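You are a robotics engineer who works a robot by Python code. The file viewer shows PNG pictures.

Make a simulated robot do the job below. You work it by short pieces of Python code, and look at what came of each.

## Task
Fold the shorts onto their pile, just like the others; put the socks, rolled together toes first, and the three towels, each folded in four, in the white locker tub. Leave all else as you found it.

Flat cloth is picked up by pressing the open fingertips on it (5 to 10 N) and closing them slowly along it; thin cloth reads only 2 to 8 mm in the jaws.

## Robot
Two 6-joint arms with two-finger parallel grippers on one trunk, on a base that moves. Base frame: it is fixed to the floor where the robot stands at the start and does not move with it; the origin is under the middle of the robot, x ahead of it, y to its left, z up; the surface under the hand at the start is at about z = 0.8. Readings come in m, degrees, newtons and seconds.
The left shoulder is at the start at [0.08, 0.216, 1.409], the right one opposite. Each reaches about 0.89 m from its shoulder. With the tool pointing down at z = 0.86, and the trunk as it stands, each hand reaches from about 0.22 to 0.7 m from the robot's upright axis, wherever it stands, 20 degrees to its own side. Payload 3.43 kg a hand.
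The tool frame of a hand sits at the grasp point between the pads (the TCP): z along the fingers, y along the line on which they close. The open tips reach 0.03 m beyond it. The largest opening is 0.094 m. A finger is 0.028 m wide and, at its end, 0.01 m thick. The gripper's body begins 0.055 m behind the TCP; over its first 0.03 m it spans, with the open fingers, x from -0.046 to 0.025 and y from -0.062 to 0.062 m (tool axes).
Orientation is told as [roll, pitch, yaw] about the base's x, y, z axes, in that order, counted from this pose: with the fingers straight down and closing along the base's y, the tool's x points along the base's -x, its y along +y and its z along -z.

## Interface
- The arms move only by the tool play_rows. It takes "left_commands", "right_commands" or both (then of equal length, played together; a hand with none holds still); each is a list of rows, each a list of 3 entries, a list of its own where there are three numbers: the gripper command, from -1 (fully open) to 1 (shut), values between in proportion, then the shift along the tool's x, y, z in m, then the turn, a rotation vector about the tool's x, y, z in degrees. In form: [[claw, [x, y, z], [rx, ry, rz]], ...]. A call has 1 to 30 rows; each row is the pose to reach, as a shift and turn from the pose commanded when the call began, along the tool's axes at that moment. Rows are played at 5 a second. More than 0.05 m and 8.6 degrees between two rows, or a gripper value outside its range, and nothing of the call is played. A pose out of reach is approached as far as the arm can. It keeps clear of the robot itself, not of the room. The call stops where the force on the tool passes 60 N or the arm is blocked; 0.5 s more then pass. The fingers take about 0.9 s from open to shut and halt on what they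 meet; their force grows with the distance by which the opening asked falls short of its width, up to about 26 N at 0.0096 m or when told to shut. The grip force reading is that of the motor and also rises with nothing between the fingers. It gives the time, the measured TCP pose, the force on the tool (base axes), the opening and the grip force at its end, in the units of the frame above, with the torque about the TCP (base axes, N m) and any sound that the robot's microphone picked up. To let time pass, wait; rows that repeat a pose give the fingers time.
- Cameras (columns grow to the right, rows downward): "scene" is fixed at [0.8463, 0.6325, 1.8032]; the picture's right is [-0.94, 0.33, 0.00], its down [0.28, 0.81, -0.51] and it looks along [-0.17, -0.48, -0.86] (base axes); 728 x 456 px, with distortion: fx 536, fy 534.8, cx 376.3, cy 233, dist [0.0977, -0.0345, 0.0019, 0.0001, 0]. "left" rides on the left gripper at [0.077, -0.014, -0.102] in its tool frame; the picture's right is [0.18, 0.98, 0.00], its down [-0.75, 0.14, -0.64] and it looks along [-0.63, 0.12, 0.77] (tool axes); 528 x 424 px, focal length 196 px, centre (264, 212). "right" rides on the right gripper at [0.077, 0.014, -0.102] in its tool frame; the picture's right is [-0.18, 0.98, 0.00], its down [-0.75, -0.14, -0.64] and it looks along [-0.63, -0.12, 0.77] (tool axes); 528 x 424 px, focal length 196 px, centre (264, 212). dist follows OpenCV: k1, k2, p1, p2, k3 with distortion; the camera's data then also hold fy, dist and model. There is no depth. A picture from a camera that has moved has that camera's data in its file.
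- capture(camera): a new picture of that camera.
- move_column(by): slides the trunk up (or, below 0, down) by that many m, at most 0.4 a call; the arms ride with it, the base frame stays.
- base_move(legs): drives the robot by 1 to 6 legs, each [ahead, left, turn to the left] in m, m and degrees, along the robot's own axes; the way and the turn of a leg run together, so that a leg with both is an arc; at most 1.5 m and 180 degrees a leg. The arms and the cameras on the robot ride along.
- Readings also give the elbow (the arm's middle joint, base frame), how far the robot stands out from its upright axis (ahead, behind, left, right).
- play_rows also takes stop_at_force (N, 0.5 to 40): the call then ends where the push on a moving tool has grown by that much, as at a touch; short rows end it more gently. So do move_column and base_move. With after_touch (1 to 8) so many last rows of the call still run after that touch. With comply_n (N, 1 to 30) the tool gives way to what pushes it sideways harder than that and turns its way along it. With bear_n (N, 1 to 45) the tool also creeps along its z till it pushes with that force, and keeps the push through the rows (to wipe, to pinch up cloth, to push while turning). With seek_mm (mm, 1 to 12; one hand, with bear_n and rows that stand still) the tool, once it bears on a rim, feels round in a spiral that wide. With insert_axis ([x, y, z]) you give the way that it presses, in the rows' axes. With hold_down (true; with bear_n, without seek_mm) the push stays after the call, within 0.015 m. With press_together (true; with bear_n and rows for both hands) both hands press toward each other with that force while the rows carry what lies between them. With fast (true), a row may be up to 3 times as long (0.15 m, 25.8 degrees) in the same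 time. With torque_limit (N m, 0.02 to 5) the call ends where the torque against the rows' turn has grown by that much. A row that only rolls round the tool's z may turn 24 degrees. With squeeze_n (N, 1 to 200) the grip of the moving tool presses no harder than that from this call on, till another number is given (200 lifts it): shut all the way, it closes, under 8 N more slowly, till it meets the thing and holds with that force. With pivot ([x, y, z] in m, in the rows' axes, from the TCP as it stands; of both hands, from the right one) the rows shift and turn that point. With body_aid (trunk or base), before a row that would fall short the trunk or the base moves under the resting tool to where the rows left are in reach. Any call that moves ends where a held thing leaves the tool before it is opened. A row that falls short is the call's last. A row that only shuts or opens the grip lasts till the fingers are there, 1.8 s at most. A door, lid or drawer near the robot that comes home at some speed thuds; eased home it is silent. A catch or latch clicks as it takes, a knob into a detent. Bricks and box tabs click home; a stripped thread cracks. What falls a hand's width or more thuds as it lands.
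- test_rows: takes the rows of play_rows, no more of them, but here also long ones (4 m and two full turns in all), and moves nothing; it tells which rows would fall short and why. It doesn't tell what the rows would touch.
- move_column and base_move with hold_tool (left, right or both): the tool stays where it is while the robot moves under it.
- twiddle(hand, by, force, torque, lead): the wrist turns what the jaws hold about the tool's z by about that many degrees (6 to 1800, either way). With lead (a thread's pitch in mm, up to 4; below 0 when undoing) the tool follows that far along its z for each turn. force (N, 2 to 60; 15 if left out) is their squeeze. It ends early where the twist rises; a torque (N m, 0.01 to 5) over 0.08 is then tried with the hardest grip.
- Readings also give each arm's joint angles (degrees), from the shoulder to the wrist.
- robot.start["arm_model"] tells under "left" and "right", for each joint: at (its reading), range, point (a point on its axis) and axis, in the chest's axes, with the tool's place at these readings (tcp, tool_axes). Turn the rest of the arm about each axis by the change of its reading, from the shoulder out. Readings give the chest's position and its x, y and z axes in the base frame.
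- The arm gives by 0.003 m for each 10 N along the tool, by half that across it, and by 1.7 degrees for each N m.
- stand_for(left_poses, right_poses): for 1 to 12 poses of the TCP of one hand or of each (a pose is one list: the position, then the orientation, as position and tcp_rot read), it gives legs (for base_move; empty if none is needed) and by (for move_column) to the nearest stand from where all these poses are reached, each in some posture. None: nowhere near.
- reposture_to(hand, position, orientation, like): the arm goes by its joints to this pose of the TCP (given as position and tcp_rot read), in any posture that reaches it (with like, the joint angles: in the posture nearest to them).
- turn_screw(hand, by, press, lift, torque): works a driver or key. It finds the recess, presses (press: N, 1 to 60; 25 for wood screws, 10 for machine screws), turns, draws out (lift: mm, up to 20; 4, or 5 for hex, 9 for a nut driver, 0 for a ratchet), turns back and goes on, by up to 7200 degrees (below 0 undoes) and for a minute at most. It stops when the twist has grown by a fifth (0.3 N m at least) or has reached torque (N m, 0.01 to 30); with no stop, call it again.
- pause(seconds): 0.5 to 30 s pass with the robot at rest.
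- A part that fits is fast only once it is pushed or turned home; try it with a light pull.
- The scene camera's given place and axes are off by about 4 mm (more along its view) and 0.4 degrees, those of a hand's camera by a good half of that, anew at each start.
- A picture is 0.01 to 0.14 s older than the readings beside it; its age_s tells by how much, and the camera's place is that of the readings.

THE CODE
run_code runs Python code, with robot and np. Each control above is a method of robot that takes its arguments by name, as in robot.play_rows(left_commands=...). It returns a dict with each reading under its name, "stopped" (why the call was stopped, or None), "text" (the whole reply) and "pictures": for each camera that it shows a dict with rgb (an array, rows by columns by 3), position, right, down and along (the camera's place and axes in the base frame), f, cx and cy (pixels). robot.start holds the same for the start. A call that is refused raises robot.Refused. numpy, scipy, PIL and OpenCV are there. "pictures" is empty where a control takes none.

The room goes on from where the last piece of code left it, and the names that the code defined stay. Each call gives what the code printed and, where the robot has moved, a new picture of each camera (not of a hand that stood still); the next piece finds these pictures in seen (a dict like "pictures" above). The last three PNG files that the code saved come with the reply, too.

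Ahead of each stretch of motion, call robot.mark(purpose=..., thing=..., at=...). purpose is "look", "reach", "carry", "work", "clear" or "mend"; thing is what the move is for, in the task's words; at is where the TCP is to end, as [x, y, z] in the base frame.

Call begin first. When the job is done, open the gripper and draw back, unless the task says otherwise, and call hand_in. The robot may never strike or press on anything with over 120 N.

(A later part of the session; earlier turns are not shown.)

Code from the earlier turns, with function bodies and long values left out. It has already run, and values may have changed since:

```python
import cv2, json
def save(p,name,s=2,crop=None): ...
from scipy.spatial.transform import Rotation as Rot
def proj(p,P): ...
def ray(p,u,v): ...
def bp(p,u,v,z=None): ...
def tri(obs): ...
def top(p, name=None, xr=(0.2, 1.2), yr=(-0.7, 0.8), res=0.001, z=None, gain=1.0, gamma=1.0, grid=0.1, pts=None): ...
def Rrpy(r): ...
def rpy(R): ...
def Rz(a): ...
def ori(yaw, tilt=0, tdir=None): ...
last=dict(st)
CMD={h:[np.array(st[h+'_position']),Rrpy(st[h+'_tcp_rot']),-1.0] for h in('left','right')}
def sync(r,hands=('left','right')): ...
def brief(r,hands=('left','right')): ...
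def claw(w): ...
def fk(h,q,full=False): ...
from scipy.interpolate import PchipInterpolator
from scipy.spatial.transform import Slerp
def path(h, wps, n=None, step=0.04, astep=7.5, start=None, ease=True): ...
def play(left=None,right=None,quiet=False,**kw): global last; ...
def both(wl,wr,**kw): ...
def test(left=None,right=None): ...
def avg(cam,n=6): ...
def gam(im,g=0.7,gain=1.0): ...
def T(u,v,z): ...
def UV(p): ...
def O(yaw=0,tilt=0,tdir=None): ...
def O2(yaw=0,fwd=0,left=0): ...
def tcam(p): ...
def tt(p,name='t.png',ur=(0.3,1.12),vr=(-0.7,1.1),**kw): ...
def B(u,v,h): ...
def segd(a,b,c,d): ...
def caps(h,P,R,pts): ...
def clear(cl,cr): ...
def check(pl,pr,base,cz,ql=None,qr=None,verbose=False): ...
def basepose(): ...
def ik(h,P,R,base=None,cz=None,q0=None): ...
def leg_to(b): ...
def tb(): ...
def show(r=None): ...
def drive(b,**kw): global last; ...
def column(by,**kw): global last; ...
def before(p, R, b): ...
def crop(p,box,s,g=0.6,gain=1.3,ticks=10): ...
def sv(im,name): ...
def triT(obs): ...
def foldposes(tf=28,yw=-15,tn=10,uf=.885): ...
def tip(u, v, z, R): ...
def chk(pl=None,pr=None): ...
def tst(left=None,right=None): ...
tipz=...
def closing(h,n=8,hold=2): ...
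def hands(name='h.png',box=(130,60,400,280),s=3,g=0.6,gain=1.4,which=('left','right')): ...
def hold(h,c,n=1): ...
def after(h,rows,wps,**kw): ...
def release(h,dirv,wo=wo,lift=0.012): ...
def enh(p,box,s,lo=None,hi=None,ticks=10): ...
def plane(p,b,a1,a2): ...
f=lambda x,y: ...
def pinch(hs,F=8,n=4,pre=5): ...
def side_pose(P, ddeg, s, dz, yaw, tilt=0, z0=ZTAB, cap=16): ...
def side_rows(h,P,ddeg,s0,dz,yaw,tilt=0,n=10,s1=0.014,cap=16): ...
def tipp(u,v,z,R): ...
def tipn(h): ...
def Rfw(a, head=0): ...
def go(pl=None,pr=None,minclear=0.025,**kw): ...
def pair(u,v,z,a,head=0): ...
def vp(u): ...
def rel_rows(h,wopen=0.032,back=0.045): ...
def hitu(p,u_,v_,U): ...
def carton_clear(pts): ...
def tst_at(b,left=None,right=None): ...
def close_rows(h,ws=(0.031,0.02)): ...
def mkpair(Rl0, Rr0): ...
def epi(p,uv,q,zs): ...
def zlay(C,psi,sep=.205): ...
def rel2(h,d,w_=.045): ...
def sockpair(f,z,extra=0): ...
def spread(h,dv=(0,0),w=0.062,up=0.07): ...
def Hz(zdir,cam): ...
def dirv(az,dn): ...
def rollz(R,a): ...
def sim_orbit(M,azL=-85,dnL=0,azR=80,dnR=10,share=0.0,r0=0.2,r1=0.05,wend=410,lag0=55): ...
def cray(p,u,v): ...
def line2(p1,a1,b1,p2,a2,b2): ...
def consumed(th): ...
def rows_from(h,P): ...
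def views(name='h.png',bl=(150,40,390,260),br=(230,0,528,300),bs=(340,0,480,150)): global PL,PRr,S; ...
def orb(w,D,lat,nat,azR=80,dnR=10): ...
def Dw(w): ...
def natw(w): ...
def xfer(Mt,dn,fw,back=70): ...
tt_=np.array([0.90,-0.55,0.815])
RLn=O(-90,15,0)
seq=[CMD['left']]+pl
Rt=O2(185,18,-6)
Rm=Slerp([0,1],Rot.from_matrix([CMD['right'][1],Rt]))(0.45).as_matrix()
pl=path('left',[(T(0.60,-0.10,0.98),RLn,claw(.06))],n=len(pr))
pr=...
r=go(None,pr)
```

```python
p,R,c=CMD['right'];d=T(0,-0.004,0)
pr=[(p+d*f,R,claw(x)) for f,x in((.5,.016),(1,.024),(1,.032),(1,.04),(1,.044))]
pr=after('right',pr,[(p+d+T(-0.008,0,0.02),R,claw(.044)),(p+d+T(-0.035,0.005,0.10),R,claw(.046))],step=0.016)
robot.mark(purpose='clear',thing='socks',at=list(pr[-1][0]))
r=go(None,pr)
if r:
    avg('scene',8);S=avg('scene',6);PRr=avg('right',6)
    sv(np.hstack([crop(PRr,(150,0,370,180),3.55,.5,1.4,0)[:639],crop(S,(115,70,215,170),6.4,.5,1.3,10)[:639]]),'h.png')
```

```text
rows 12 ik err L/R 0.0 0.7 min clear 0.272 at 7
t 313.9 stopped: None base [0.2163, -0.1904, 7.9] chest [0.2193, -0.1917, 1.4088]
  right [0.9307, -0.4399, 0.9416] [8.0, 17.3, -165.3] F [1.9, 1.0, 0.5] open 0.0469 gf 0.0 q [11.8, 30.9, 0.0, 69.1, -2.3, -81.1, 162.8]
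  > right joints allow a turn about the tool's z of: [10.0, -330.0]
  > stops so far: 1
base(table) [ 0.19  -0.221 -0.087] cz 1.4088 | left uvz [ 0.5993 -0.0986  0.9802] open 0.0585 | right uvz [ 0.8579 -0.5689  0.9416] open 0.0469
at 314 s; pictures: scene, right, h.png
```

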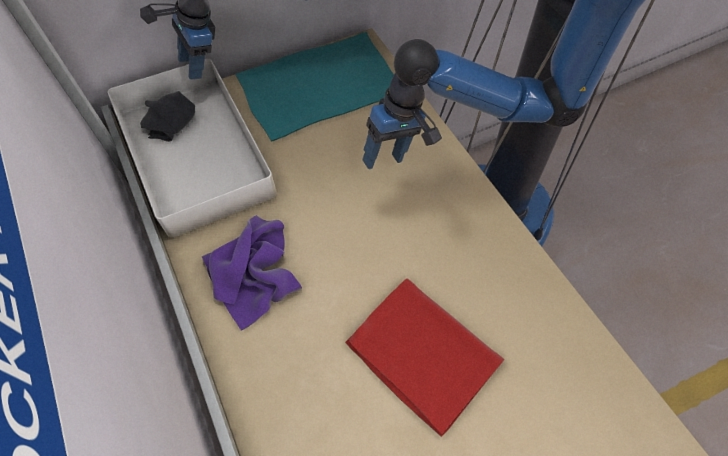

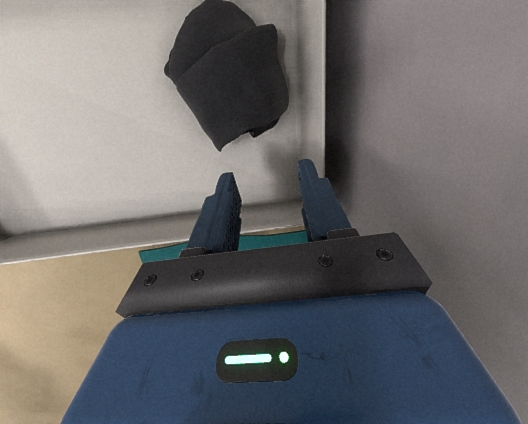

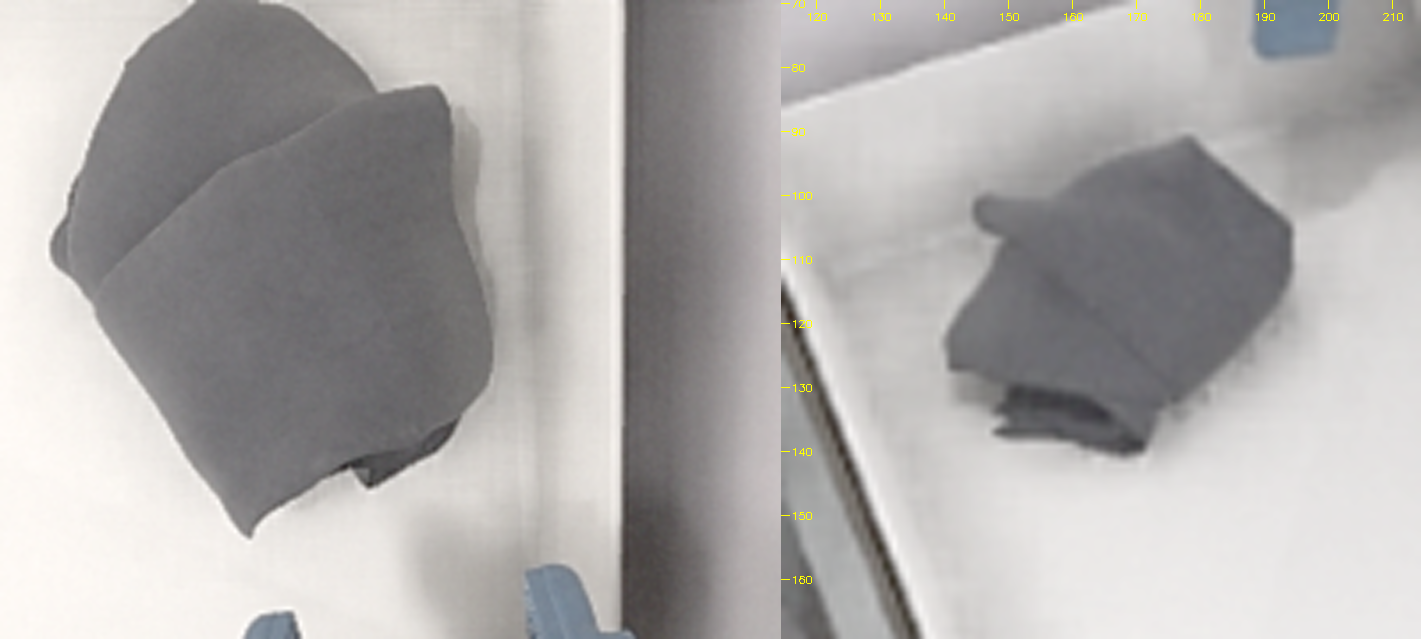

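```python
a=tt(PRr,None,ur=(0.82,1.08),vr=(-0.66,-0.42),res=0.0004,gamma=0.45,gain=1.3,grid=0.02,z=0.825)
b=tt(S,None,ur=(0.82,1.08),vr=(-0.66,-0.42),res=0.0004,gamma=0.45,gain=1.3,grid=0.02,z=0.825)
sv(np.hstack([a,b]),'h.png')
for nm,x,y in(('outer cuff corner',(145,102),(274,26)),('near tip',(194,108),(220,150)),('right near',(178,91),(287,108)),('left',(172,136),(165,70))):
    print(nm,triT([(S,*x),(PRr,*y)]))
tt(S,'t.png',ur=(0.32,0.84),vr=(-0.70,-0.28),res=0.0006,grid=0.05,z=0.803)
```

```text
outer cuff corner (array([ 0.9884, -0.6   ,  0.832 ]), [0.0033, 0.0033])
near tip (array([ 0.8884, -0.5312,  0.8281]), [0.0005, 0.0005])
right near (array([ 0.9141, -0.609 ,  0.8251]), [0.0098, 0.0098])
left (array([ 0.9667, -0.487 ,  0.8122]), [0.0057, 0.0057])
at 314 s; pictures: h.png, t.png
```

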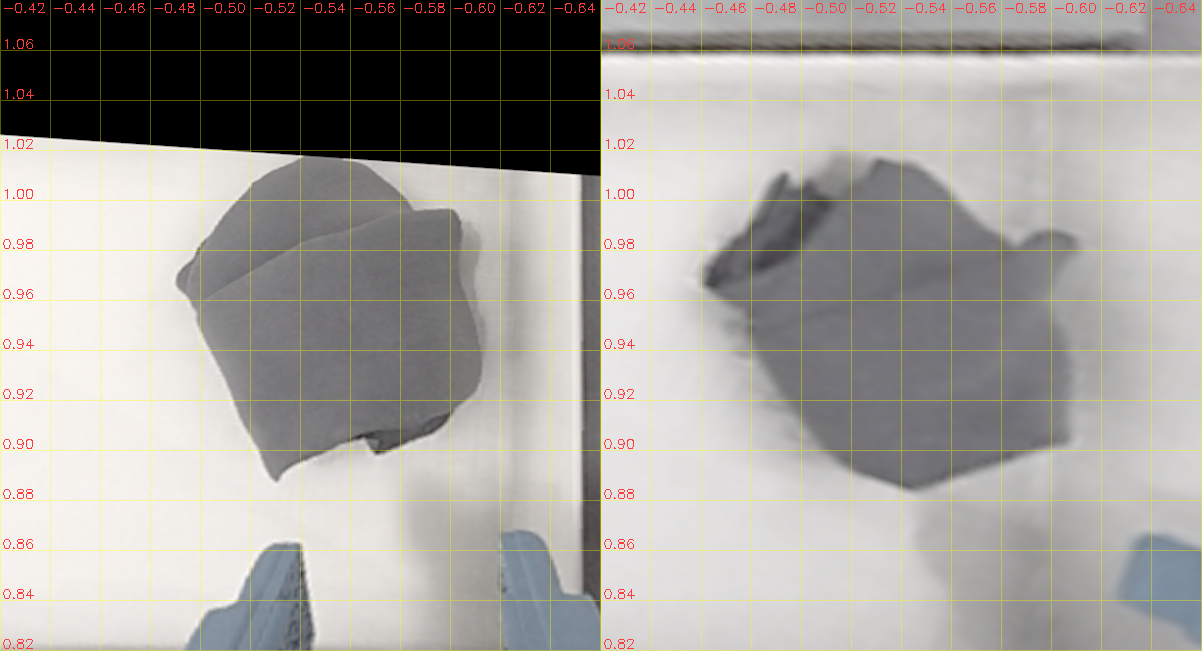

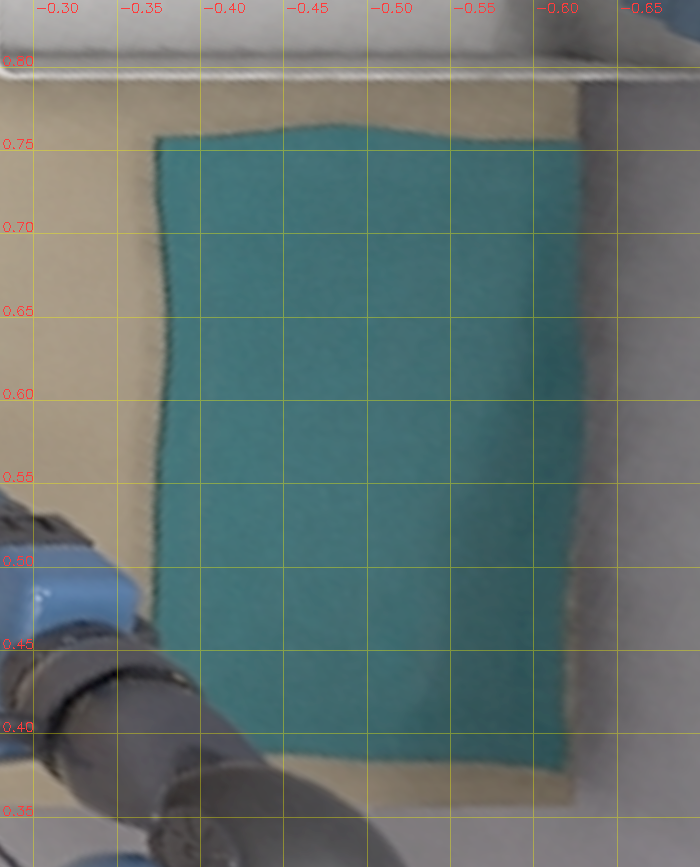

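```python
Rl0=O2(-90,0,-14);Rr0=O2(-90,0,-8);FP=mkpair(Rl0,Rr0)
def tpair(seq,**kw):
    wl=[FP(*s)[0] for s in seq];wr=[FP(*s)[1] for s in seq];return wl,wr
def reach(seq,base=None,q=None):
    ql,qr=q or ([-30,10,0,100,0,-90,-50],[10,0,0,110,0,-90,80])
    for s in seq:
        a,b=FP(*s);ql,el,pl_=ik('left',a[0],a[1],base,None,ql);qr,er,pr_=ik('right',b[0],b[1],base,None,qr)
        print(s,el,ql,er,qr,round(clear(caps('left',a[0],a[1],pl_),caps('right',b[0],b[1],pr_)),3))
seq=[(0.572,-0.495,0.87,0.18,0,0),(0.572,-0.495,0.803,0.18,0,0),(0.59,-0.48,0.90,0.18,-5,18),(0.64,-0.42,0.99,0.18,-25,35),(0.66,-0.35,0.97,0.18,-42,42),(0.58,-0.28,0.87,0.18,-42,42),(0.52,-0.22,0.815,0.18,-42,42)]
reach(seq)
```

```text
(0.572, -0.495, 0.87, 0.18, 0, 0) 0.0 [-48.5  16.5   0.   84.9   9.2 -90.7 -40.5] 0.0 [  20.8   -4.3    0.   111.4   -7.7 -104.1   67.1] 0.025
(0.572, -0.495, 0.803, 0.18, 0, 0) 0.0 [-48.5  16.7   0.   72.4   9.4 -78.7 -42.4] 0.0 [ 20.8  -5.1   0.  100.1  -7.5 -92.2  68.7] 0.025
(0.59, -0.48, 0.9, 0.18, -5, 18) 0.0 [-50.7  10.3   0.   96.8  -2.6 -84.6 -46.7] 0.0 [ 20.9 -13.6   0.  123.5  -2.8 -90.5  74.7] 0.025
(0.64, -0.42, 0.99, 0.18, -25, 35) 0.0 [-35.7   8.6   0.  110.2   7.8 -82.2 -82.2] 0.0 [ -5.5 -16.2   0.  136.8 -24.1 -93.  115.7] 0.025
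(0.66, -0.35, 0.97, 0.18, -42, 42) 0.0 [ -19.4    8.4    0.   103.4   28.8  -78.3 -115.2] 0.0 [ -32.2   -9.7    0.   124.1  -44.4 -105.1  151.4] 0.025
(0.58, -0.28, 0.87, 0.18, -42, 42) 0.0 [ -12.    -8.6    0.   104.2   35.   -68.4 -130.5] 23.6 [ -50.8  -13.5    0.   111.6  -40.6 -106.4  172. ] 0.025
(0.52, -0.22, 0.815, 0.18, -42, 42) 0.0 [  -0.7  -18.     0.   102.3   41.7  -66.5 -147.7] 78.0 [ -59.9  -10.3    0.   103.2  -33.4 -108.   172. ] 0.025
at 314 s; pictures: none, as the robot has not moved
```

```python
def layseq(C,h,a=40,sep=0.18):
    d=np.array([np.cos(np.radians(h)),np.sin(np.radians(h))]);C=np.array(C)
    return [(*np.round(C+d*x,3),z,sep,h,a) for x,z in((0.09,0.97),(0.0,0.875),(-0.085,0.815))]
for C,h in(((0.62,-0.22),40),((0.62,-0.25),45),((0.64,-0.28),-30),((0.64,-0.3),-38)):
    print('---',C,h);reach([(0.62,-0.42,0.99,0.18,h*0.4,30)]+layseq(C,h))
    h2=h-90 if h>0 else h+90
    reach([(*C,0.806,0.16,h2,0),(C[0]+.03,C[1],0.93,0.16,h2*.6,20)])
```

```text
--- (0.62, -0.22) 40
(0.62, -0.42, 0.99, 0.18, 16.0, 30) 0.0 [-56.6   6.    0.  115.6 -23.2 -97.  -29. ] 0.0 [ 15.3  -9.    0.  132.8   8.  -93.9  63.4] 0.025
(np.float64(0.689), np.float64(-0.162), 0.97, 0.18, 40, 40) 0.0 [-32.9 -13.9   0.  128.1 -31.8 -85.8 -28. ] 0.0 [-21.6   4.2   0.  110.3   4.2 -74.1  74.8] 0.025
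(np.float64(0.62), np.float64(-0.22), 0.875, 0.18, 40, 40) 0.0 [-53.7 -18.    0.  114.1 -40.  -83.1  -1. ] 0.0 [-15.8 -11.5   0.  109.3   9.1 -58.2  66.6] 0.025
(np.float64(0.555), np.float64(-0.275), 0.815, 0.18, 40, 40) 0.0 [-72.5 -13.9   0.  100.  -42.  -88.   19.8] 0.0 [ -6.1 -22.3   0.  107.   19.  -47.7  50.8] 0.025
(0.62, -0.22, 0.806, 0.16, -50, 0) 0.0 [ -15.4   19.5    0.    68.9   11.6  -96.3 -124. ] 0.0 [ -30.7    1.5    0.    93.6   -1.3 -103.   170.4] 0.005
(0.65, -0.22, 0.93, 0.16, -30.0, 20) 0.0 [  -8.4    6.7    0.   106.5   20.6  -99.  -108.2] 0.0 [ -36.9    3.1    0.   111.7  -23.4 -112.7  148.7] 0.005
--- (0.62, -0.25) 45
(0.62, -0.42, 0.99, 0.18, 18.0, 30) 0.0 [-57.5   6.4   0.  115.2 -24.4 -97.9 -26.7] 0.0 [ 15.8  -8.3   0.  132.3   9.3 -94.2  61.4] 0.025
(np.float64(0.684), np.float64(-0.186), 0.97, 0.18, 45, 40) 0.0 [-41.  -10.5   0.  125.2 -37.3 -93.  -18.4] 0.0 [-16.7   3.8   0.  110.8  10.7 -75.3  65.6] 0.025
(np.float64(0.62), np.float64(-0.25), 0.875, 0.18, 45, 40) 0.0 [-59.6 -11.6   0.  108.8 -41.6 -91.    6.4] 0.0 [ -8.2 -10.7   0.  108.7  18.  -61.2  52.5] 0.025
(np.float64(0.56), np.float64(-0.31), 0.815, 0.18, 45, 40) 0.0 [-74.7  -5.8   0.   92.5 -41.5 -93.3  24.6] 0.0 [  4.8 -19.7   0.  105.1  29.  -54.9  32.6] 0.025
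(0.62, -0.25, 0.806, 0.16, -45, 0) 0.0 [ -18.2   19.2    0.    69.3   12.5  -94.8 -116.4] 0.0 [ -25.9   -0.6    0.    95.9   -2.7 -102.9  160.4] 0.005
(0.65, -0.25, 0.93, 0.16, -27.0, 20) 0.0 [ -13.     6.3    0.   106.9   18.5  -96.8 -101.5] 0.0 [ -32.2    0.1    0.   115.2  -22.7 -110.4  141.6] 0.005
--- (0.64, -0.28) -30
(0.62, -0.42, 0.99, 0.18, -12.0, 30) 0.0 [-42.4   6.1   0.  115.5  -2.2 -88.8 -63.8] 0.0 [  3.7 -15.4   0.  138.4 -12.1 -94.2  96.4] 0.025
(np.float64(0.718), np.float64(-0.325), 0.97, 0.18, -30, 40) 0.0 [ -16.7   10.8    0.   101.2   22.9  -76.6 -106.5] 0.0 [-25.3  -2.9   0.  118.3 -37.3 -95.9 137.6] 0.025
(np.float64(0.64), np.float64(-0.28), 0.875, 0.18, -30, 40) 0.0 [ -13.    -4.9    0.   102.5   27.1  -64.9 -116.4] 0.0 [-40.7 -12.1   0.  109.9 -40.3 -91.3 160.1] 0.025
(np.float64(0.566), np.float64(-0.238), 0.815, 0.18, -30, 40) 0.0 [  -7.4  -16.7    0.   102.3   33.3  -57.4 -128.9] 22.0 [-54.5 -14.1   0.  103.1 -37.4 -93.7 172. ] 0.025
(0.64, -0.28, 0.806, 0.16, 60, 0) 0.0 [-39.2  -4.9   0.   99.7  -2.3 -80.9   9.4] 0.0 [-18.   12.4   0.   79.8  -5.9 -86.9  48. ] 0.005
(0.67, -0.28, 0.93, 0.16, 36.0, 20) 0.0 [-39.1  -1.5   0.  116.1 -15.1 -95.2 -21.2] 0.0 [-11.2   4.8   0.  109.7   0.9 -93.   66.8] 0.005
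--- (0.64, -0.3) -38
(0.62, -0.42, 0.99, 0.18, -15.200000000000001, 30) 0.0 [-40.9   6.8   0.  114.7   0.4 -88.6 -67.8] 0.0 [  1.9 -15.8   0.  138.7 -14.5 -95.  100.5] 0.025
(np.float64(0.711), np.float64(-0.355), 0.97, 0.18, -38, 40) 0.0 [ -18.9   15.     0.    95.4   26.3  -77.3 -112.2] 0.0 [-24.1  -3.7   0.  119.2 -39.5 -99.7 142.4] 0.025
(np.float64(0.64), np.float64(-0.3), 0.875, 0.18, -38, 40) 0.0 [ -14.3   -0.     0.    97.2   30.6  -67.8 -123. ] 0.0 [-40.3 -11.3   0.  109.2 -41.  -96.3 165.8] 0.025
(np.float64(0.573), np.float64(-0.248), 0.815, 0.18, -38, 40) 0.0 [  -7.4  -11.2    0.    97.6   36.3  -62.7 -135.9] 36.8 [-51.6 -11.8   0.  102.4 -35.6 -98.3 172. ] 0.025
(0.64, -0.3, 0.806, 0.16, 52, 0) 0.0 [-38.6  -3.2   0.   97.9  -0.2 -80.7   0.7] 0.0 [-14.9  10.6   0.   82.3  -6.4 -88.1  52.7] 0.005
(0.67, -0.3, 0.93, 0.16, 31.2, 20) 0.0 [-39.5  -0.    0.  114.5 -13.6 -94.  -25. ] 0.0 [ -8.9   3.3   0.  111.5   0.  -93.3  69. ] 0.005
at 314 s; pictures: none, as the robot has not moved
```

```python
b2=B(0.09,-0.225,0)
reach(seq[:3],b2)
C,h=(0.61,-0.30),-40
reach([(0.62,-0.44,0.99,0.18,h*0.5,32)]+layseq(C,h),b2)
FP1=FP
FP=mkpair(O2(-90,0,-10),O2(90,0,10));FP2=FP
reach([(*C,0.806,0.16,50,0),(C[0]+.03,C[1],0.95,0.16,20,20),(0.72,-0.34,1.02,0.16,0,25)],b2,q=([-30,10,0,100,0,-90,0],[-10,0,0,110,0,-90,-130]))
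reach([(0.84,-0.35,1.02,0.16,0,25),(1.0,-0.36,0.95,0.16,0,32),(0.92,-0.36,0.82,0.16,0,27)],B(0.21,-0.225,0),q=([-30,10,0,100,0,-90,-50],[-10,0,0,110,0,-90,-90]))
FP=FP1
```

```text
(0.572, -0.495, 0.87, 0.18, 0, 0) 0.0 [-40.1  28.7   0.   66.   10.7 -85.7 -49.9] 0.0 [  15.5   10.2    0.    94.3   -7.9 -102.3   72.7] 0.025
(0.572, -0.495, 0.803, 0.18, 0, 0) 0.0 [-40.1  30.9   0.   50.1  11.2 -72.2 -52.5] 0.0 [ 15.5   9.8   0.   82.8  -7.7 -90.5  74.3] 0.025
(0.59, -0.48, 0.9, 0.18, -5, 18) 0.0 [-41.3  21.    0.   81.5   1.  -79.9 -56. ] 0.0 [ 14.7   1.1   0.  108.9  -4.9 -91.   80.7] 0.025
(0.62, -0.44, 0.99, 0.18, -20.0, 32) 0.0 [-33.   20.    0.   95.4   7.  -81.4 -80. ] 0.0 [  2.   -1.4   0.  124.3 -17.2 -94.2 104.6] 0.025
(np.float64(0.679), np.float64(-0.358), 0.97, 0.18, -40, 40) 0.0 [ -16.1   26.5    0.    78.    29.5  -74.3 -119.4] 0.0 [-20.7   6.4   0.  107.6 -39.  -97.7 142.4] 0.025
(np.float64(0.61), np.float64(-0.3), 0.875, 0.18, -40, 40) 0.0 [ -11.2   11.9    0.    82.5   33.5  -68.2 -129.2] 0.0 [-33.8  -1.5   0.   99.5 -40.6 -93.5 162.4] 0.025
(np.float64(0.545), np.float64(-0.245), 0.815, 0.18, -40, 40) 0.0 [  -4.6    1.1    0.    85.1   37.9  -65.4 -140.3] 21.9 [-45.3  -3.4   0.   93.  -37.7 -94.5 172. ] 0.025
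(0.61, -0.3, 0.806, 0.16, 50, 0) 0.0 [-31.5   8.2   0.   85.2   1.5 -83.5  -8.5] 0.0 [  -6.7   33.2    0.    47.4    7.3  -87.5 -134. ] 0.077
(0.64, -0.3, 0.95, 0.16, 20, 20) 0.0 [-29.9  11.4   0.  104.7  -8.4 -95.4 -44.2] 0.0 [  -0.    15.5    0.    98.9   16.3  -98.6 -107. ] 0.085
(0.72, -0.34, 1.02, 0.16, 0, 25) 0.0 [-24.9  28.1   0.   91.1  -1.  -92.5 -67.6] 0.0 [  2.6  21.5   0.  101.9  11.2 -98.7 -90.6] 0.085
(0.84, -0.35, 1.02, 0.16, 0, 25) 0.0 [-25.9  28.8   0.   90.   -1.5 -92.  -66.7] 0.0 [  3.8  21.6   0.  101.8  11.7 -98.9 -91.7] 0.085
(1.0, -0.36, 0.95, 0.16, 0, 32) 0.0 [-21.4  59.7   0.   16.5  -2.4 -42.9 -70.3] 0.0 [  3.9  41.9   0.   51.5  13.6 -62.8 -99.7] 0.085
(0.92, -0.36, 0.82, 0.16, 0, 27) 4.9 [-23.6  50.3   0.   12.5  -2.  -33.6 -67.4] 0.0 [   4.4   31.5    0.    48.3   14.8  -54.4 -102.7] 0.085
at 314 s; pictures: none, as the robot has not moved
```

```python
robot.mark(purpose='reach',thing='teal towel',at=list(T(0.572,-0.585,0.835)))
drive(B(0.09,-0.218,0))
a,b=FP(0.572,-0.495,0.875,0.18)
W=claw(0.06)
Rm=Slerp([0,1],Rot.from_matrix([CMD['right'][1],b[1]]))(0.55).as_matrix()
wr=[(T(0.66,-0.54,0.945),Rm,W),(b[0],b[1],W)];wl=[(a[0],a[1],W)]
pl,pr=both(wl,wr,step=0.03)
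r=go(pl,pr,minclear=0.02)
if r:
    S=avg('scene',6);PL=avg('left',6);PRr=avg('right',6)
    kw=dict(ur=(0.32,0.84),vr=(-0.70,-0.30),res=0.0007,gamma=0.6,gain=1.3,grid=0.05,z=0.803)
    sv(np.hstack([tt(p,None,**kw) for p in(PL,PRr,S)]),'h.png')
```

```text
t 315.7 stopped: None base [0.1201, -0.205, 8.5] chest [0.1172, -0.2033, 1.4088]
  left [0.5054, -0.0224, 0.9809] [15.3, 0.0, -81.7] F [1.5, 0.1, 0.7] open 0.0585 gf 0.0 q [-18.5, -5.8, 0.0, 127.1, -5.0, -106.8, -73.4]
  right [0.8298, -0.4498, 0.9432] [8.0, 17.4, -165.2] F [0.1, 0.8, 0.2] open 0.0469 gf 0.0 q [11.8, 30.9, 0.0, 69.2, -2.3, -81.2, 162.9]
  > stops so far: 1
base(table) [ 0.087 -0.218  0.024] cz 1.4088 | left uvz [ 0.497  -0.0947  0.9809] open 0.0585 | right uvz [ 0.7567 -0.5642  0.9432] open 0.0469
rows 13 ik err L/R 0.0 0.0 min clear 0.025 at 12
t 318.8 stopped: None base [0.1171, -0.2002, 8.2] chest [0.1201, -0.2029, 1.4088]
  left [0.6254, -0.3115, 0.9035] [0.0, -14.2, -81.6] F [1.6, -0.6, 0.9] open 0.0585 gf 0.1 q [-40.5, 29.9, 0.0, 64.9, 10.8, -85.5, -49.4]
  right [0.6509, -0.4927, 0.9035] [-0.1, -8.2, -81.7] F [0.3, 0.9, 0.8] open 0.0609 gf 0.1 q [16.3, 10.9, 0.0, 94.2, -8.1, -102.7, 71.8]
  > left joints allow a turn about the tool's z of: [120.0, -220.0]
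  > right joints allow a turn about the tool's z of: [100.0, -240.0]
  > stops so far: 1
base(table) [ 0.09  -0.218  0.029] cz 1.4088 | left uvz [ 0.5742 -0.398   0.9035] open 0.0585 | right uvz [ 0.5735 -0.581   0.9035] open 0.0609
at 319 s; pictures: scene, right, left, h.png
```

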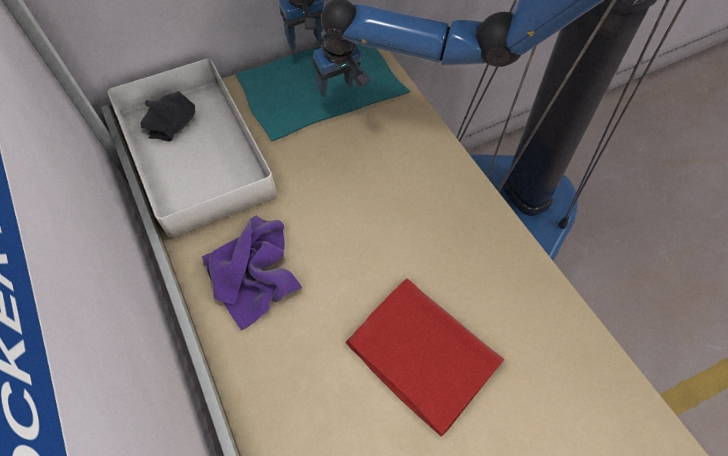

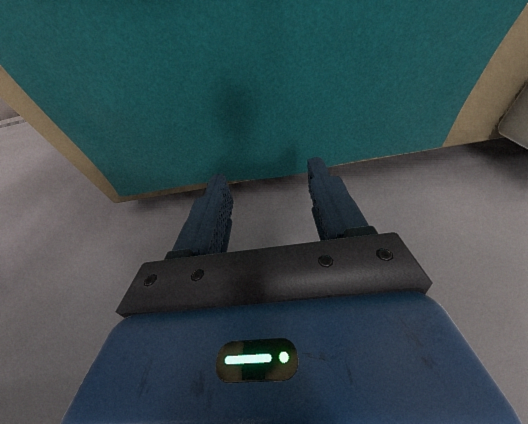

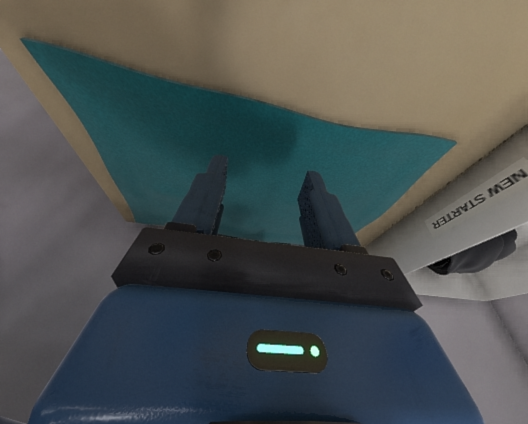

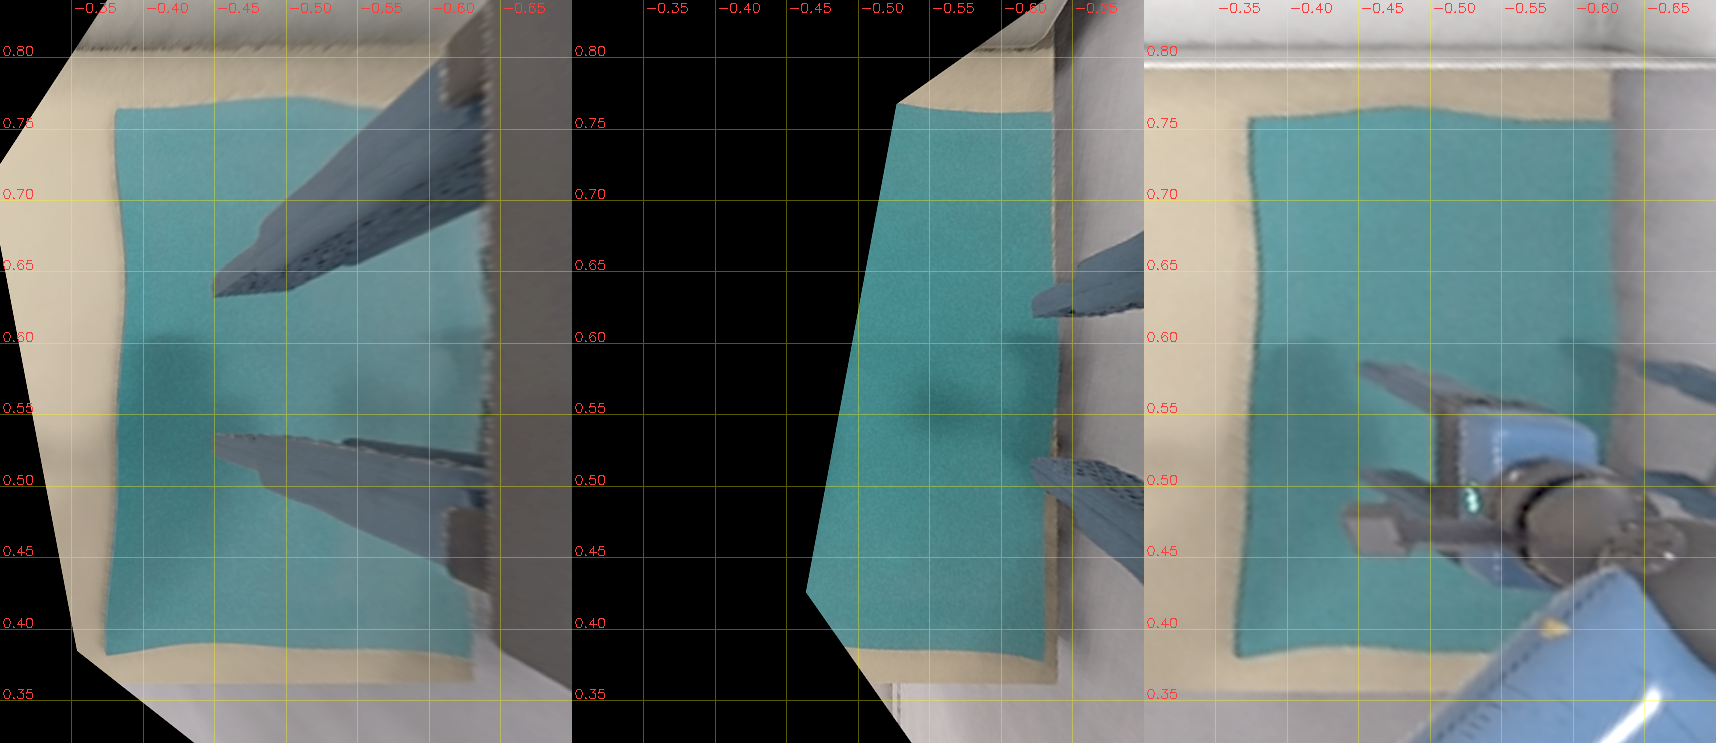

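```python
Rl_,Rr_=Rl0,Rr0
pl,pr=both([(tip(0.5745,-0.408,0.806,Rl_),Rl_,W)],[(tip(0.5725,-0.590,0.806,Rr_),Rr_,W)],step=0.02)
robot.mark(purpose='reach',thing='teal towel',at=list(pr[-1][0]))
r=go(pl,pr,minclear=0.02)
def pinch2(ws=(0.05,0.04,0.03,0.02),sq=18,hs=('left','right')):
    play(**{h:hold(h,CMD[h][2],4) for h in hs},bear_n=7,quiet=True)
    print('contact',[(h,tipz(h),last[h+'_force']) for h in hs])
    play(**{h:close_rows(h,ws) for h in hs},bear_n=7,squeeze_n=sq);show()
if r:
    pinch2()
    S=avg('scene',4);PL=avg('left',4);PRr=avg('right',4)
    sv(np.hstack([crop(PL,(100,60,430,260),2.5,.6,1.4,0),crop(PRr,(100,60,430,260),2.5,.6,1.4,0)]),'h.png')
```

```text
rows 4 ik err L/R 0.0 0.0 min clear 0.025 at 0
t 321.0 stopped: None base [0.1171, -0.2002, 8.2] chest [0.1203, -0.203, 1.4088]
  left [0.6287, -0.3135, 0.8375] [0.0, -14.2, -81.6] F [1.4, 0.4, 1.1] open 0.0585 gf 0.0 q [-40.5, 33.0, 0.0, 47.5, 11.3, -71.5, -52.1]
  right [0.6519, -0.498, 0.836] [-0.2, -8.2, -81.8] F [0.4, 0.7, 1.3] open 0.0598 gf 0.1 q [17.0, 10.7, 0.0, 82.2, -7.9, -90.7, 72.8]
  > left joints allow a turn about the tool's z of: [120.0, -220.0]
  > right joints allow a turn about the tool's z of: [100.0, -240.0]
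  > stops so far: 1
base(table) [ 0.09  -0.218  0.029] cz 1.4088 | left uvz [ 0.5772 -0.4005  0.8375] open 0.0585 | right uvz [ 0.5737 -0.5864  0.836 ] open 0.0598
contact [('left', array([ 0.577 , -0.4087,  0.8038]), [1.2, 2.5, 6.3]), ('right', array([ 0.5739, -0.5906,  0.8031]), [0.0, 0.1, 6.5])]
t 326.0 stopped: None base [0.1171, -0.2002, 8.2] chest [0.1183, -0.2023, 1.4089]
  left [0.6286, -0.3157, 0.8359] [0.0, -14.1, -81.7] F [-0.5, -1.4, 8.3] open 0.0063 gf 18.8 q [-40.7, 34.0, 0.0, 45.4, 11.3, -70.5, -52.2]
  right [0.6514, -0.4976, 0.835] [0.2, -8.2, -81.8] F [0.4, 3.0, 7.2] open 0.006 gf 15.3 q [17.0, 10.7, 0.0, 81.9, -7.8, -90.1, 72.8]
  > left joints allow a turn about the tool's z of: [120.0, -220.0]
  > right joints allow a turn about the tool's z of: [100.0, -240.0]
  > stops so far: 1
base(table) [ 0.088 -0.217  0.024] cz 1.4089 | left uvz [ 0.5768 -0.4026  0.8359] open 0.0063 | right uvz [ 0.5733 -0.5859  0.835 ] open 0.006
at 326 s; pictures: scene, right, left, h.png
```

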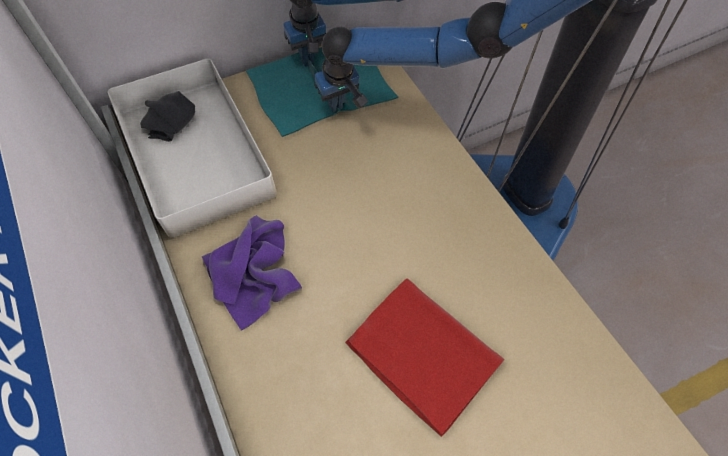

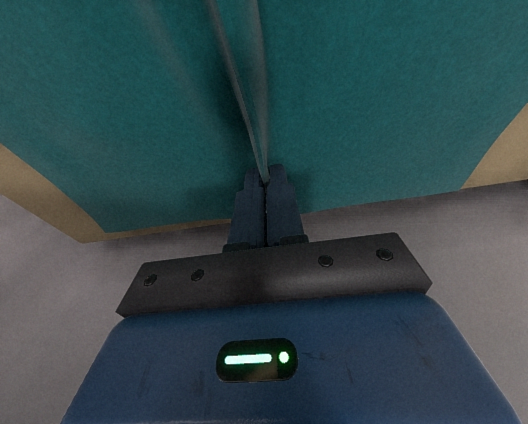

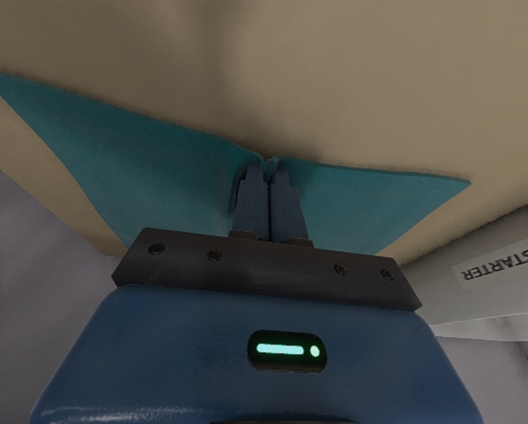

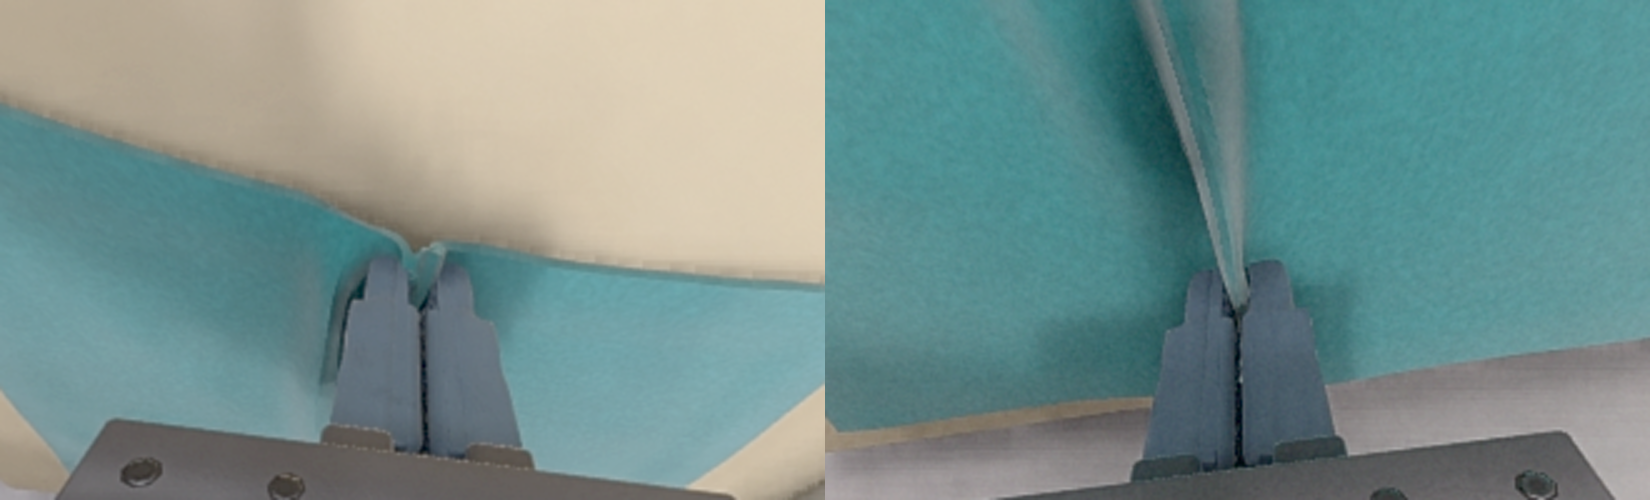

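```python
kw=dict(ur=(0.32,0.84),vr=(-0.70,-0.30),res=0.0007,gamma=0.6,gain=1.3,grid=0.05,z=0.803)
sv(np.hstack([tt(p,None,**kw) for p in(PL,PRr,S)]),'h.png')
print(tipn('left'),tipn('right'))
SEP=np.linalg.norm((tipn('left')-tipn('right'))[:2]);print(SEP)
def lay2(C,h,sep):
    d=np.array([np.cos(np.radians(h)),np.sin(np.radians(h))]);C=np.array(C)
    return [(*[round(float(y),3) for y in C+d*x],z,sep,h,a) for x,z,a in((-0.075,0.975,14),(-0.03,0.915,4),(0.03,0.85,-10),(0.085,0.813,-22))]
sq=[(0.573,-0.495,0.85,0.18,0,3),(0.56,-0.46,0.93,0.18,12,10),(0.53,-0.39,0.985,0.18,30,15)]+lay2((0.565,-0.27),40,0.18)
reach(sq,q=(last['left_joint angles'],last['right_joint angles']))
```

```text
[ 0.5768 -0.4099  0.8068] [ 0.5734 -0.5902  0.8053]
0.18033205483219
(0.573, -0.495, 0.85, 0.18, 0, 3) 0.0 [-41.4  28.6   0.   62.5   8.7 -79.6 -49.7] 0.0 [ 16.9   8.8   0.   92.5  -6.8 -96.   72.3] 0.025
(0.56, -0.46, 0.93, 0.18, 12, 10) 0.0 [-45.   18.    0.   93.   -0.5 -93.8 -34.3] 0.0 [  14.1    5.9    0.   110.2   -2.9 -103.7   63.6] 0.025
(0.53, -0.39, 0.985, 0.18, 30, 15) 0.0 [ -50.8    8.9    0.   115.5  -12.6 -107.3  -16.7] 0.0 [   6.2    4.2    0.   122.4    2.4 -109.7   56. ] 0.025
(0.508, -0.318, 0.975, 0.18, 40, 14) 0.0 [ -49.6   -0.8    0.   125.4  -14.3 -109.6   -8.7] 0.0 [  -5.9    2.7    0.   122.3    1.1 -109.    57.4] 0.025
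(0.542, -0.289, 0.915, 0.18, 40, 4) 0.0 [-34.7  -2.6   0.  116.9  -0.1 -99.8 -15.8] 0.0 [ -12.6   10.3    0.   102.4   -5.5 -105.4   61.1] 0.025
(0.588, -0.251, 0.85, 0.18, 40, -10) 0.0 [-17.4   2.8   0.   98.5  15.9 -94.3 -29.2] 0.0 [-18.5  26.7   0.   65.9 -11.2 -98.8  66.7] 0.025
(0.63, -0.215, 0.813, 0.18, 40, -22) 0.0 [ -6.1  13.2   0.   76.2  25.5 -94.  -40.4] 25.2 [-22.   51.9   0.   12.5 -14.2 -78.2  74.5] 0.025
at 326 s; pictures: h.png
```

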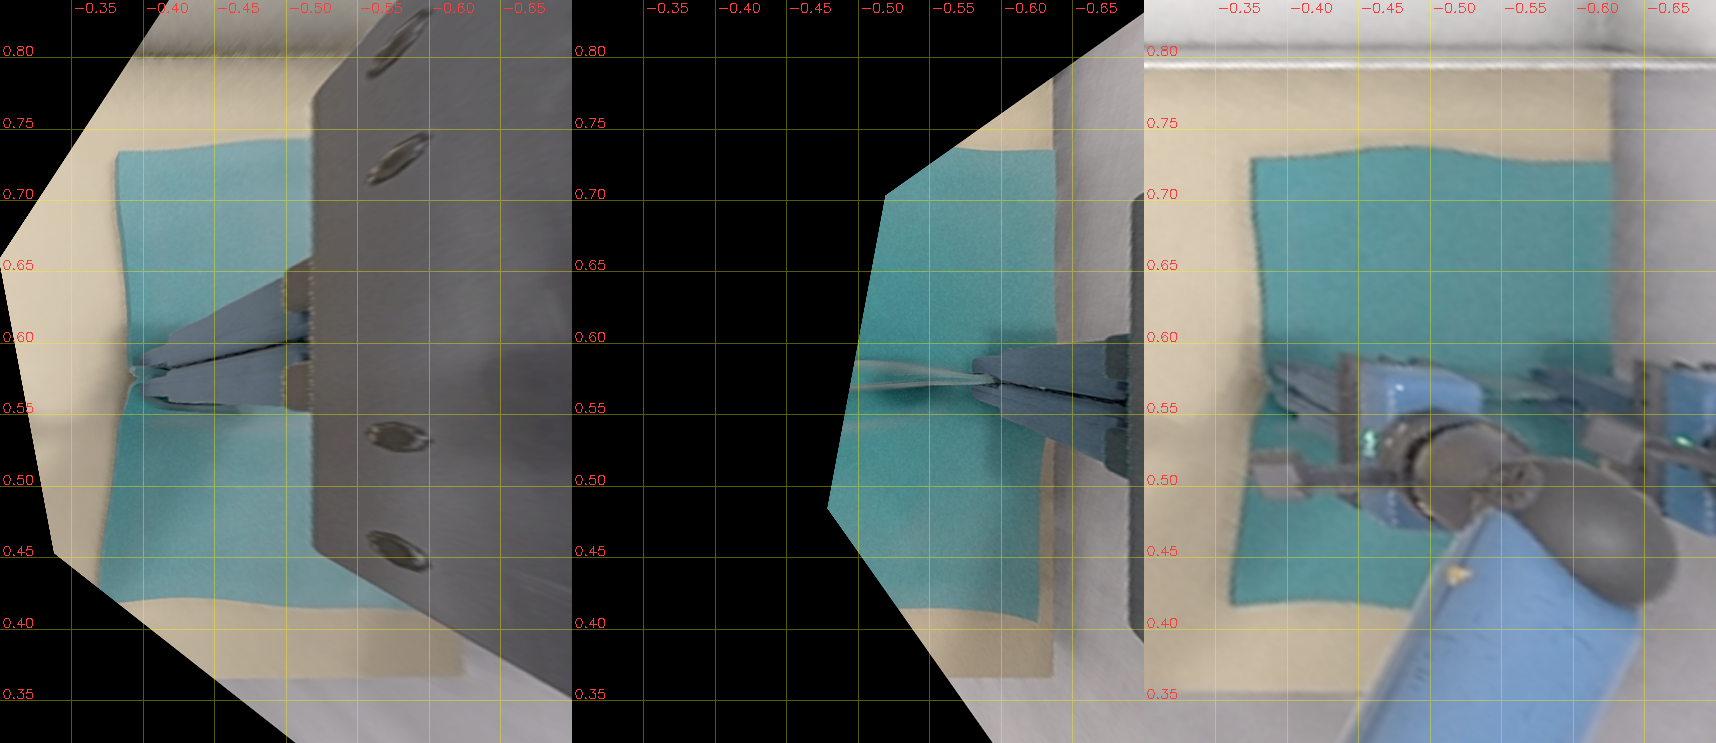

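```python
def lay2(C,h,sep):
    d=np.array([np.cos(np.radians(h)),np.sin(np.radians(h))]);C=np.array(C)
    return [(*[round(float(y),3) for y in C+d*x],z,sep,h,a) for x,z,a in((-0.075,0.97,14),(-0.025,0.92,4),(0.035,0.855,-9),(0.088,0.816,-19))]
sq=[(0.573,-0.495,0.85,0.18,0,3),(0.555,-0.47,0.935,0.18,10,11),(0.52,-0.41,0.985,0.18,28,17)]+lay2((0.55,-0.285),40,0.18)
wl,wr=tpair(sq);pl,pr=both(wl,wr,step=0.022,astep=5)
print([round(float(np.linalg.norm(a[0]+.03*a[1][:,2]-b[0]-.03*b[1][:,2])),3) for a,b in zip(pl,pr)])
robot.mark(purpose='work',thing='teal towel',at=list(pr[-1][0]))
r=go(pl,pr,minclear=0.02)
if r:
    S=avg('scene',4);PL=avg('left',4);PRr=avg('right',4)
    sv(np.hstack([crop(PL,(0,0,430,260),2,.6,1.4,0),crop(PRr,(0,0,430,260),2,.6,1.4,0)]),'h.png')
    tt(S,'t.png',ur=(0.32,0.84),vr=(-0.55,-0.03),res=0.0007,grid=0.05,z=0.805)
```

```text
[0.18, 0.18, 0.18, 0.18, 0.18, 0.179, 0.179, 0.178, 0.175, 0.171, 0.168, 0.168, 0.167, 0.172, 0.177, 0.179, 0.18, 0.18, 0.18, 0.18, 0.18, 0.18, 0.18, 0.18, 0.18, 0.18, 0.18, 0.18]
NOT PLAYED: right hand would fall short: row 28 (row 28: the arm is stretched; short by 0.006 m and 1.0 degrees; no clear posture reaches the last pose from here; it does with the base 0.212 m ahead and 0.212 to the left; with body_aid the robot looks for a place from which the rows are in reach)
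at 326 s; pictures: scene
```

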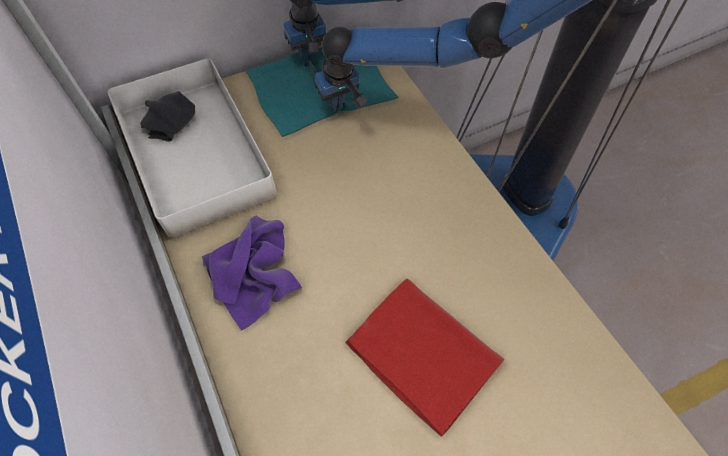

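```python
def ppath(f,seq,step=0.022,astep=5,ease=True):
    A=np.array(seq,float);P=[f(*s) for s in A]
    d=[max(max(np.linalg.norm(b[k][0]-a[k][0])/step,np.degrees(Rot.from_matrix(a[k][1].T@b[k][1]).magnitude())/astep) for k in(0,1)) for a,b in zip(P,P[1:])]
    s=np.r_[0,np.cumsum(np.maximum(d,1e-3))];I=PchipInterpolator(s,A);n=max(2,int(np.ceil(s[-1])))
    u=np.arange(1,n+1)/n
    if ease:u=0.7*u+0.3*(0.5-0.5*np.cos(np.pi*u))
    Q=[f(*I(x)) for x in u*s[-1]];return [q[0] for q in Q],[q[1] for q in Q]
def pairnow():
    a,b=tipn('left'),tipn('right');c=(a+b)/2;d=(a-b)[:2]
    return (c[0],c[1],c[2],float(np.linalg.norm(d)),float(np.degrees(np.arctan2(d[1],d[0]))-90),0)
sq=[pairnow(),(0.573,-0.495,0.85,0.18,0,3),(0.55,-0.475,0.935,0.18,10,11),(0.51,-0.415,0.985,0.18,28,18)]+lay2((0.535,-0.295),40,0.18)
sq[-1]=sq[-1][:5]+(-17,);sq[4]=sq[4][:5]+(16,)
print(np.round(sq[0],3))
pl,pr=ppath(FP,sq)
robot.mark(purpose='work',thing='teal towel',at=list(pr[-1][0]))
r=go(pl,pr,minclear=0.02)
if r:
    S=avg('scene',4);PL=avg('left',4);PRr=avg('right',4)
    sv(np.hstack([crop(PL,(0,0,430,260),2,.6,1.4,0),crop(PRr,(0,0,430,260),2,.6,1.4,0)]),'h.png')
    tt(S,'t.png',ur=(0.32,0.84),vr=(-0.55,-0.03),res=0.0007,grid=0.05,z=0.805)
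```

```text
[ 0.575 -0.5    0.806  0.18  -1.08   0.   ]
NOT PLAYED: left hand would fall short: row 12, 13, 14, 15 (row 12: the arm would meet the robot's body; short by 0.006 m and 1.0 degrees; another posture of the arm reaches the last pose; with body_aid the robot looks for a place from which the rows are in reach)
at 326 s; pictures: scene
```

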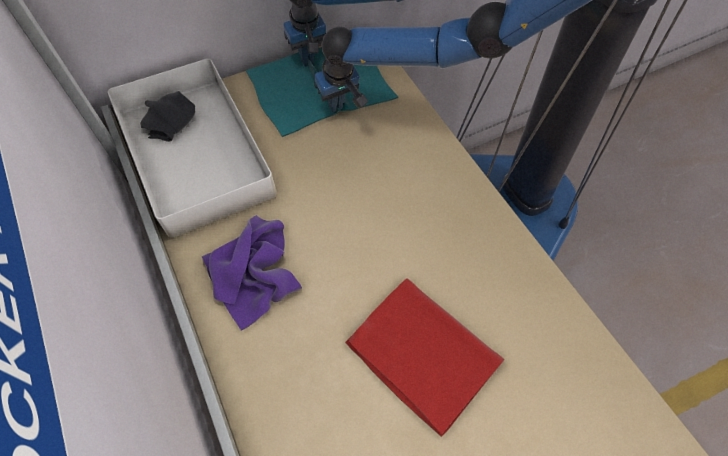

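```python
sq=[pairnow(),(0.573,-0.495,0.85,0.18,0,3),(0.56,-0.46,0.935,0.18,8,10),(0.525,-0.37,0.985,0.18,24,16)]+lay2((0.54,-0.265),38,0.18)
sq[-1]=sq[-1][:5]+(-15,);sq[4]=sq[4][:5]+(15,)
pl,pr=ppath(FP,sq)
r=go(pl,pr,minclear=0.02)
if r:
    S=avg('scene',4);PL=avg('left',4);PRr=avg('right',4)
    sv(np.hstack([crop(PL,(0,0,430,260),2,.6,1.4,0),crop(PRr,(0,0,430,260),2,.6,1.4,0)]),'h.png')
    tt(S,'t.png',ur=(0.32,0.84),vr=(-0.55,-0.03),res=0.0007,grid=0.05,z=0.805)
```

```text
rows 26 ik err L/R 0.0 0.0 min clear 0.025 at 0
t 332.2 stopped: None base [0.1172, -0.2002, 8.2] chest [0.1206, -0.2025, 1.4088]
  left [0.5676, -0.0479, 0.8406] [-15.1, -13.4, -40.0] F [2.0, -0.1, 0.4] open 0.0061 gf 15.6 q [-8.2, 6.7, 0.0, 86.4, 20.1, -92.7, -40.8]
  right [0.7007, -0.1753, 0.8417] [-15.0, -7.5, -41.6] F [-0.6, 1.2, 0.2] open 0.0056 gf 14.6 q [-22.2, 42.0, 0.0, 31.5, -11.6, -85.8, 75.2]
  > left joints allow a turn about the tool's z of: [130.0, -210.0]
  > right joints allow a turn about the tool's z of: [90.0, -240.0]
  > stops so far: 1
base(table) [ 0.09  -0.218  0.029] cz 1.4088 | left uvz [ 0.5549 -0.1289  0.8406] open 0.0061 | right uvz [ 0.6683 -0.274   0.8417] open 0.0056
at 332 s; pictures: scene, right, left, h.png, t.png
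```

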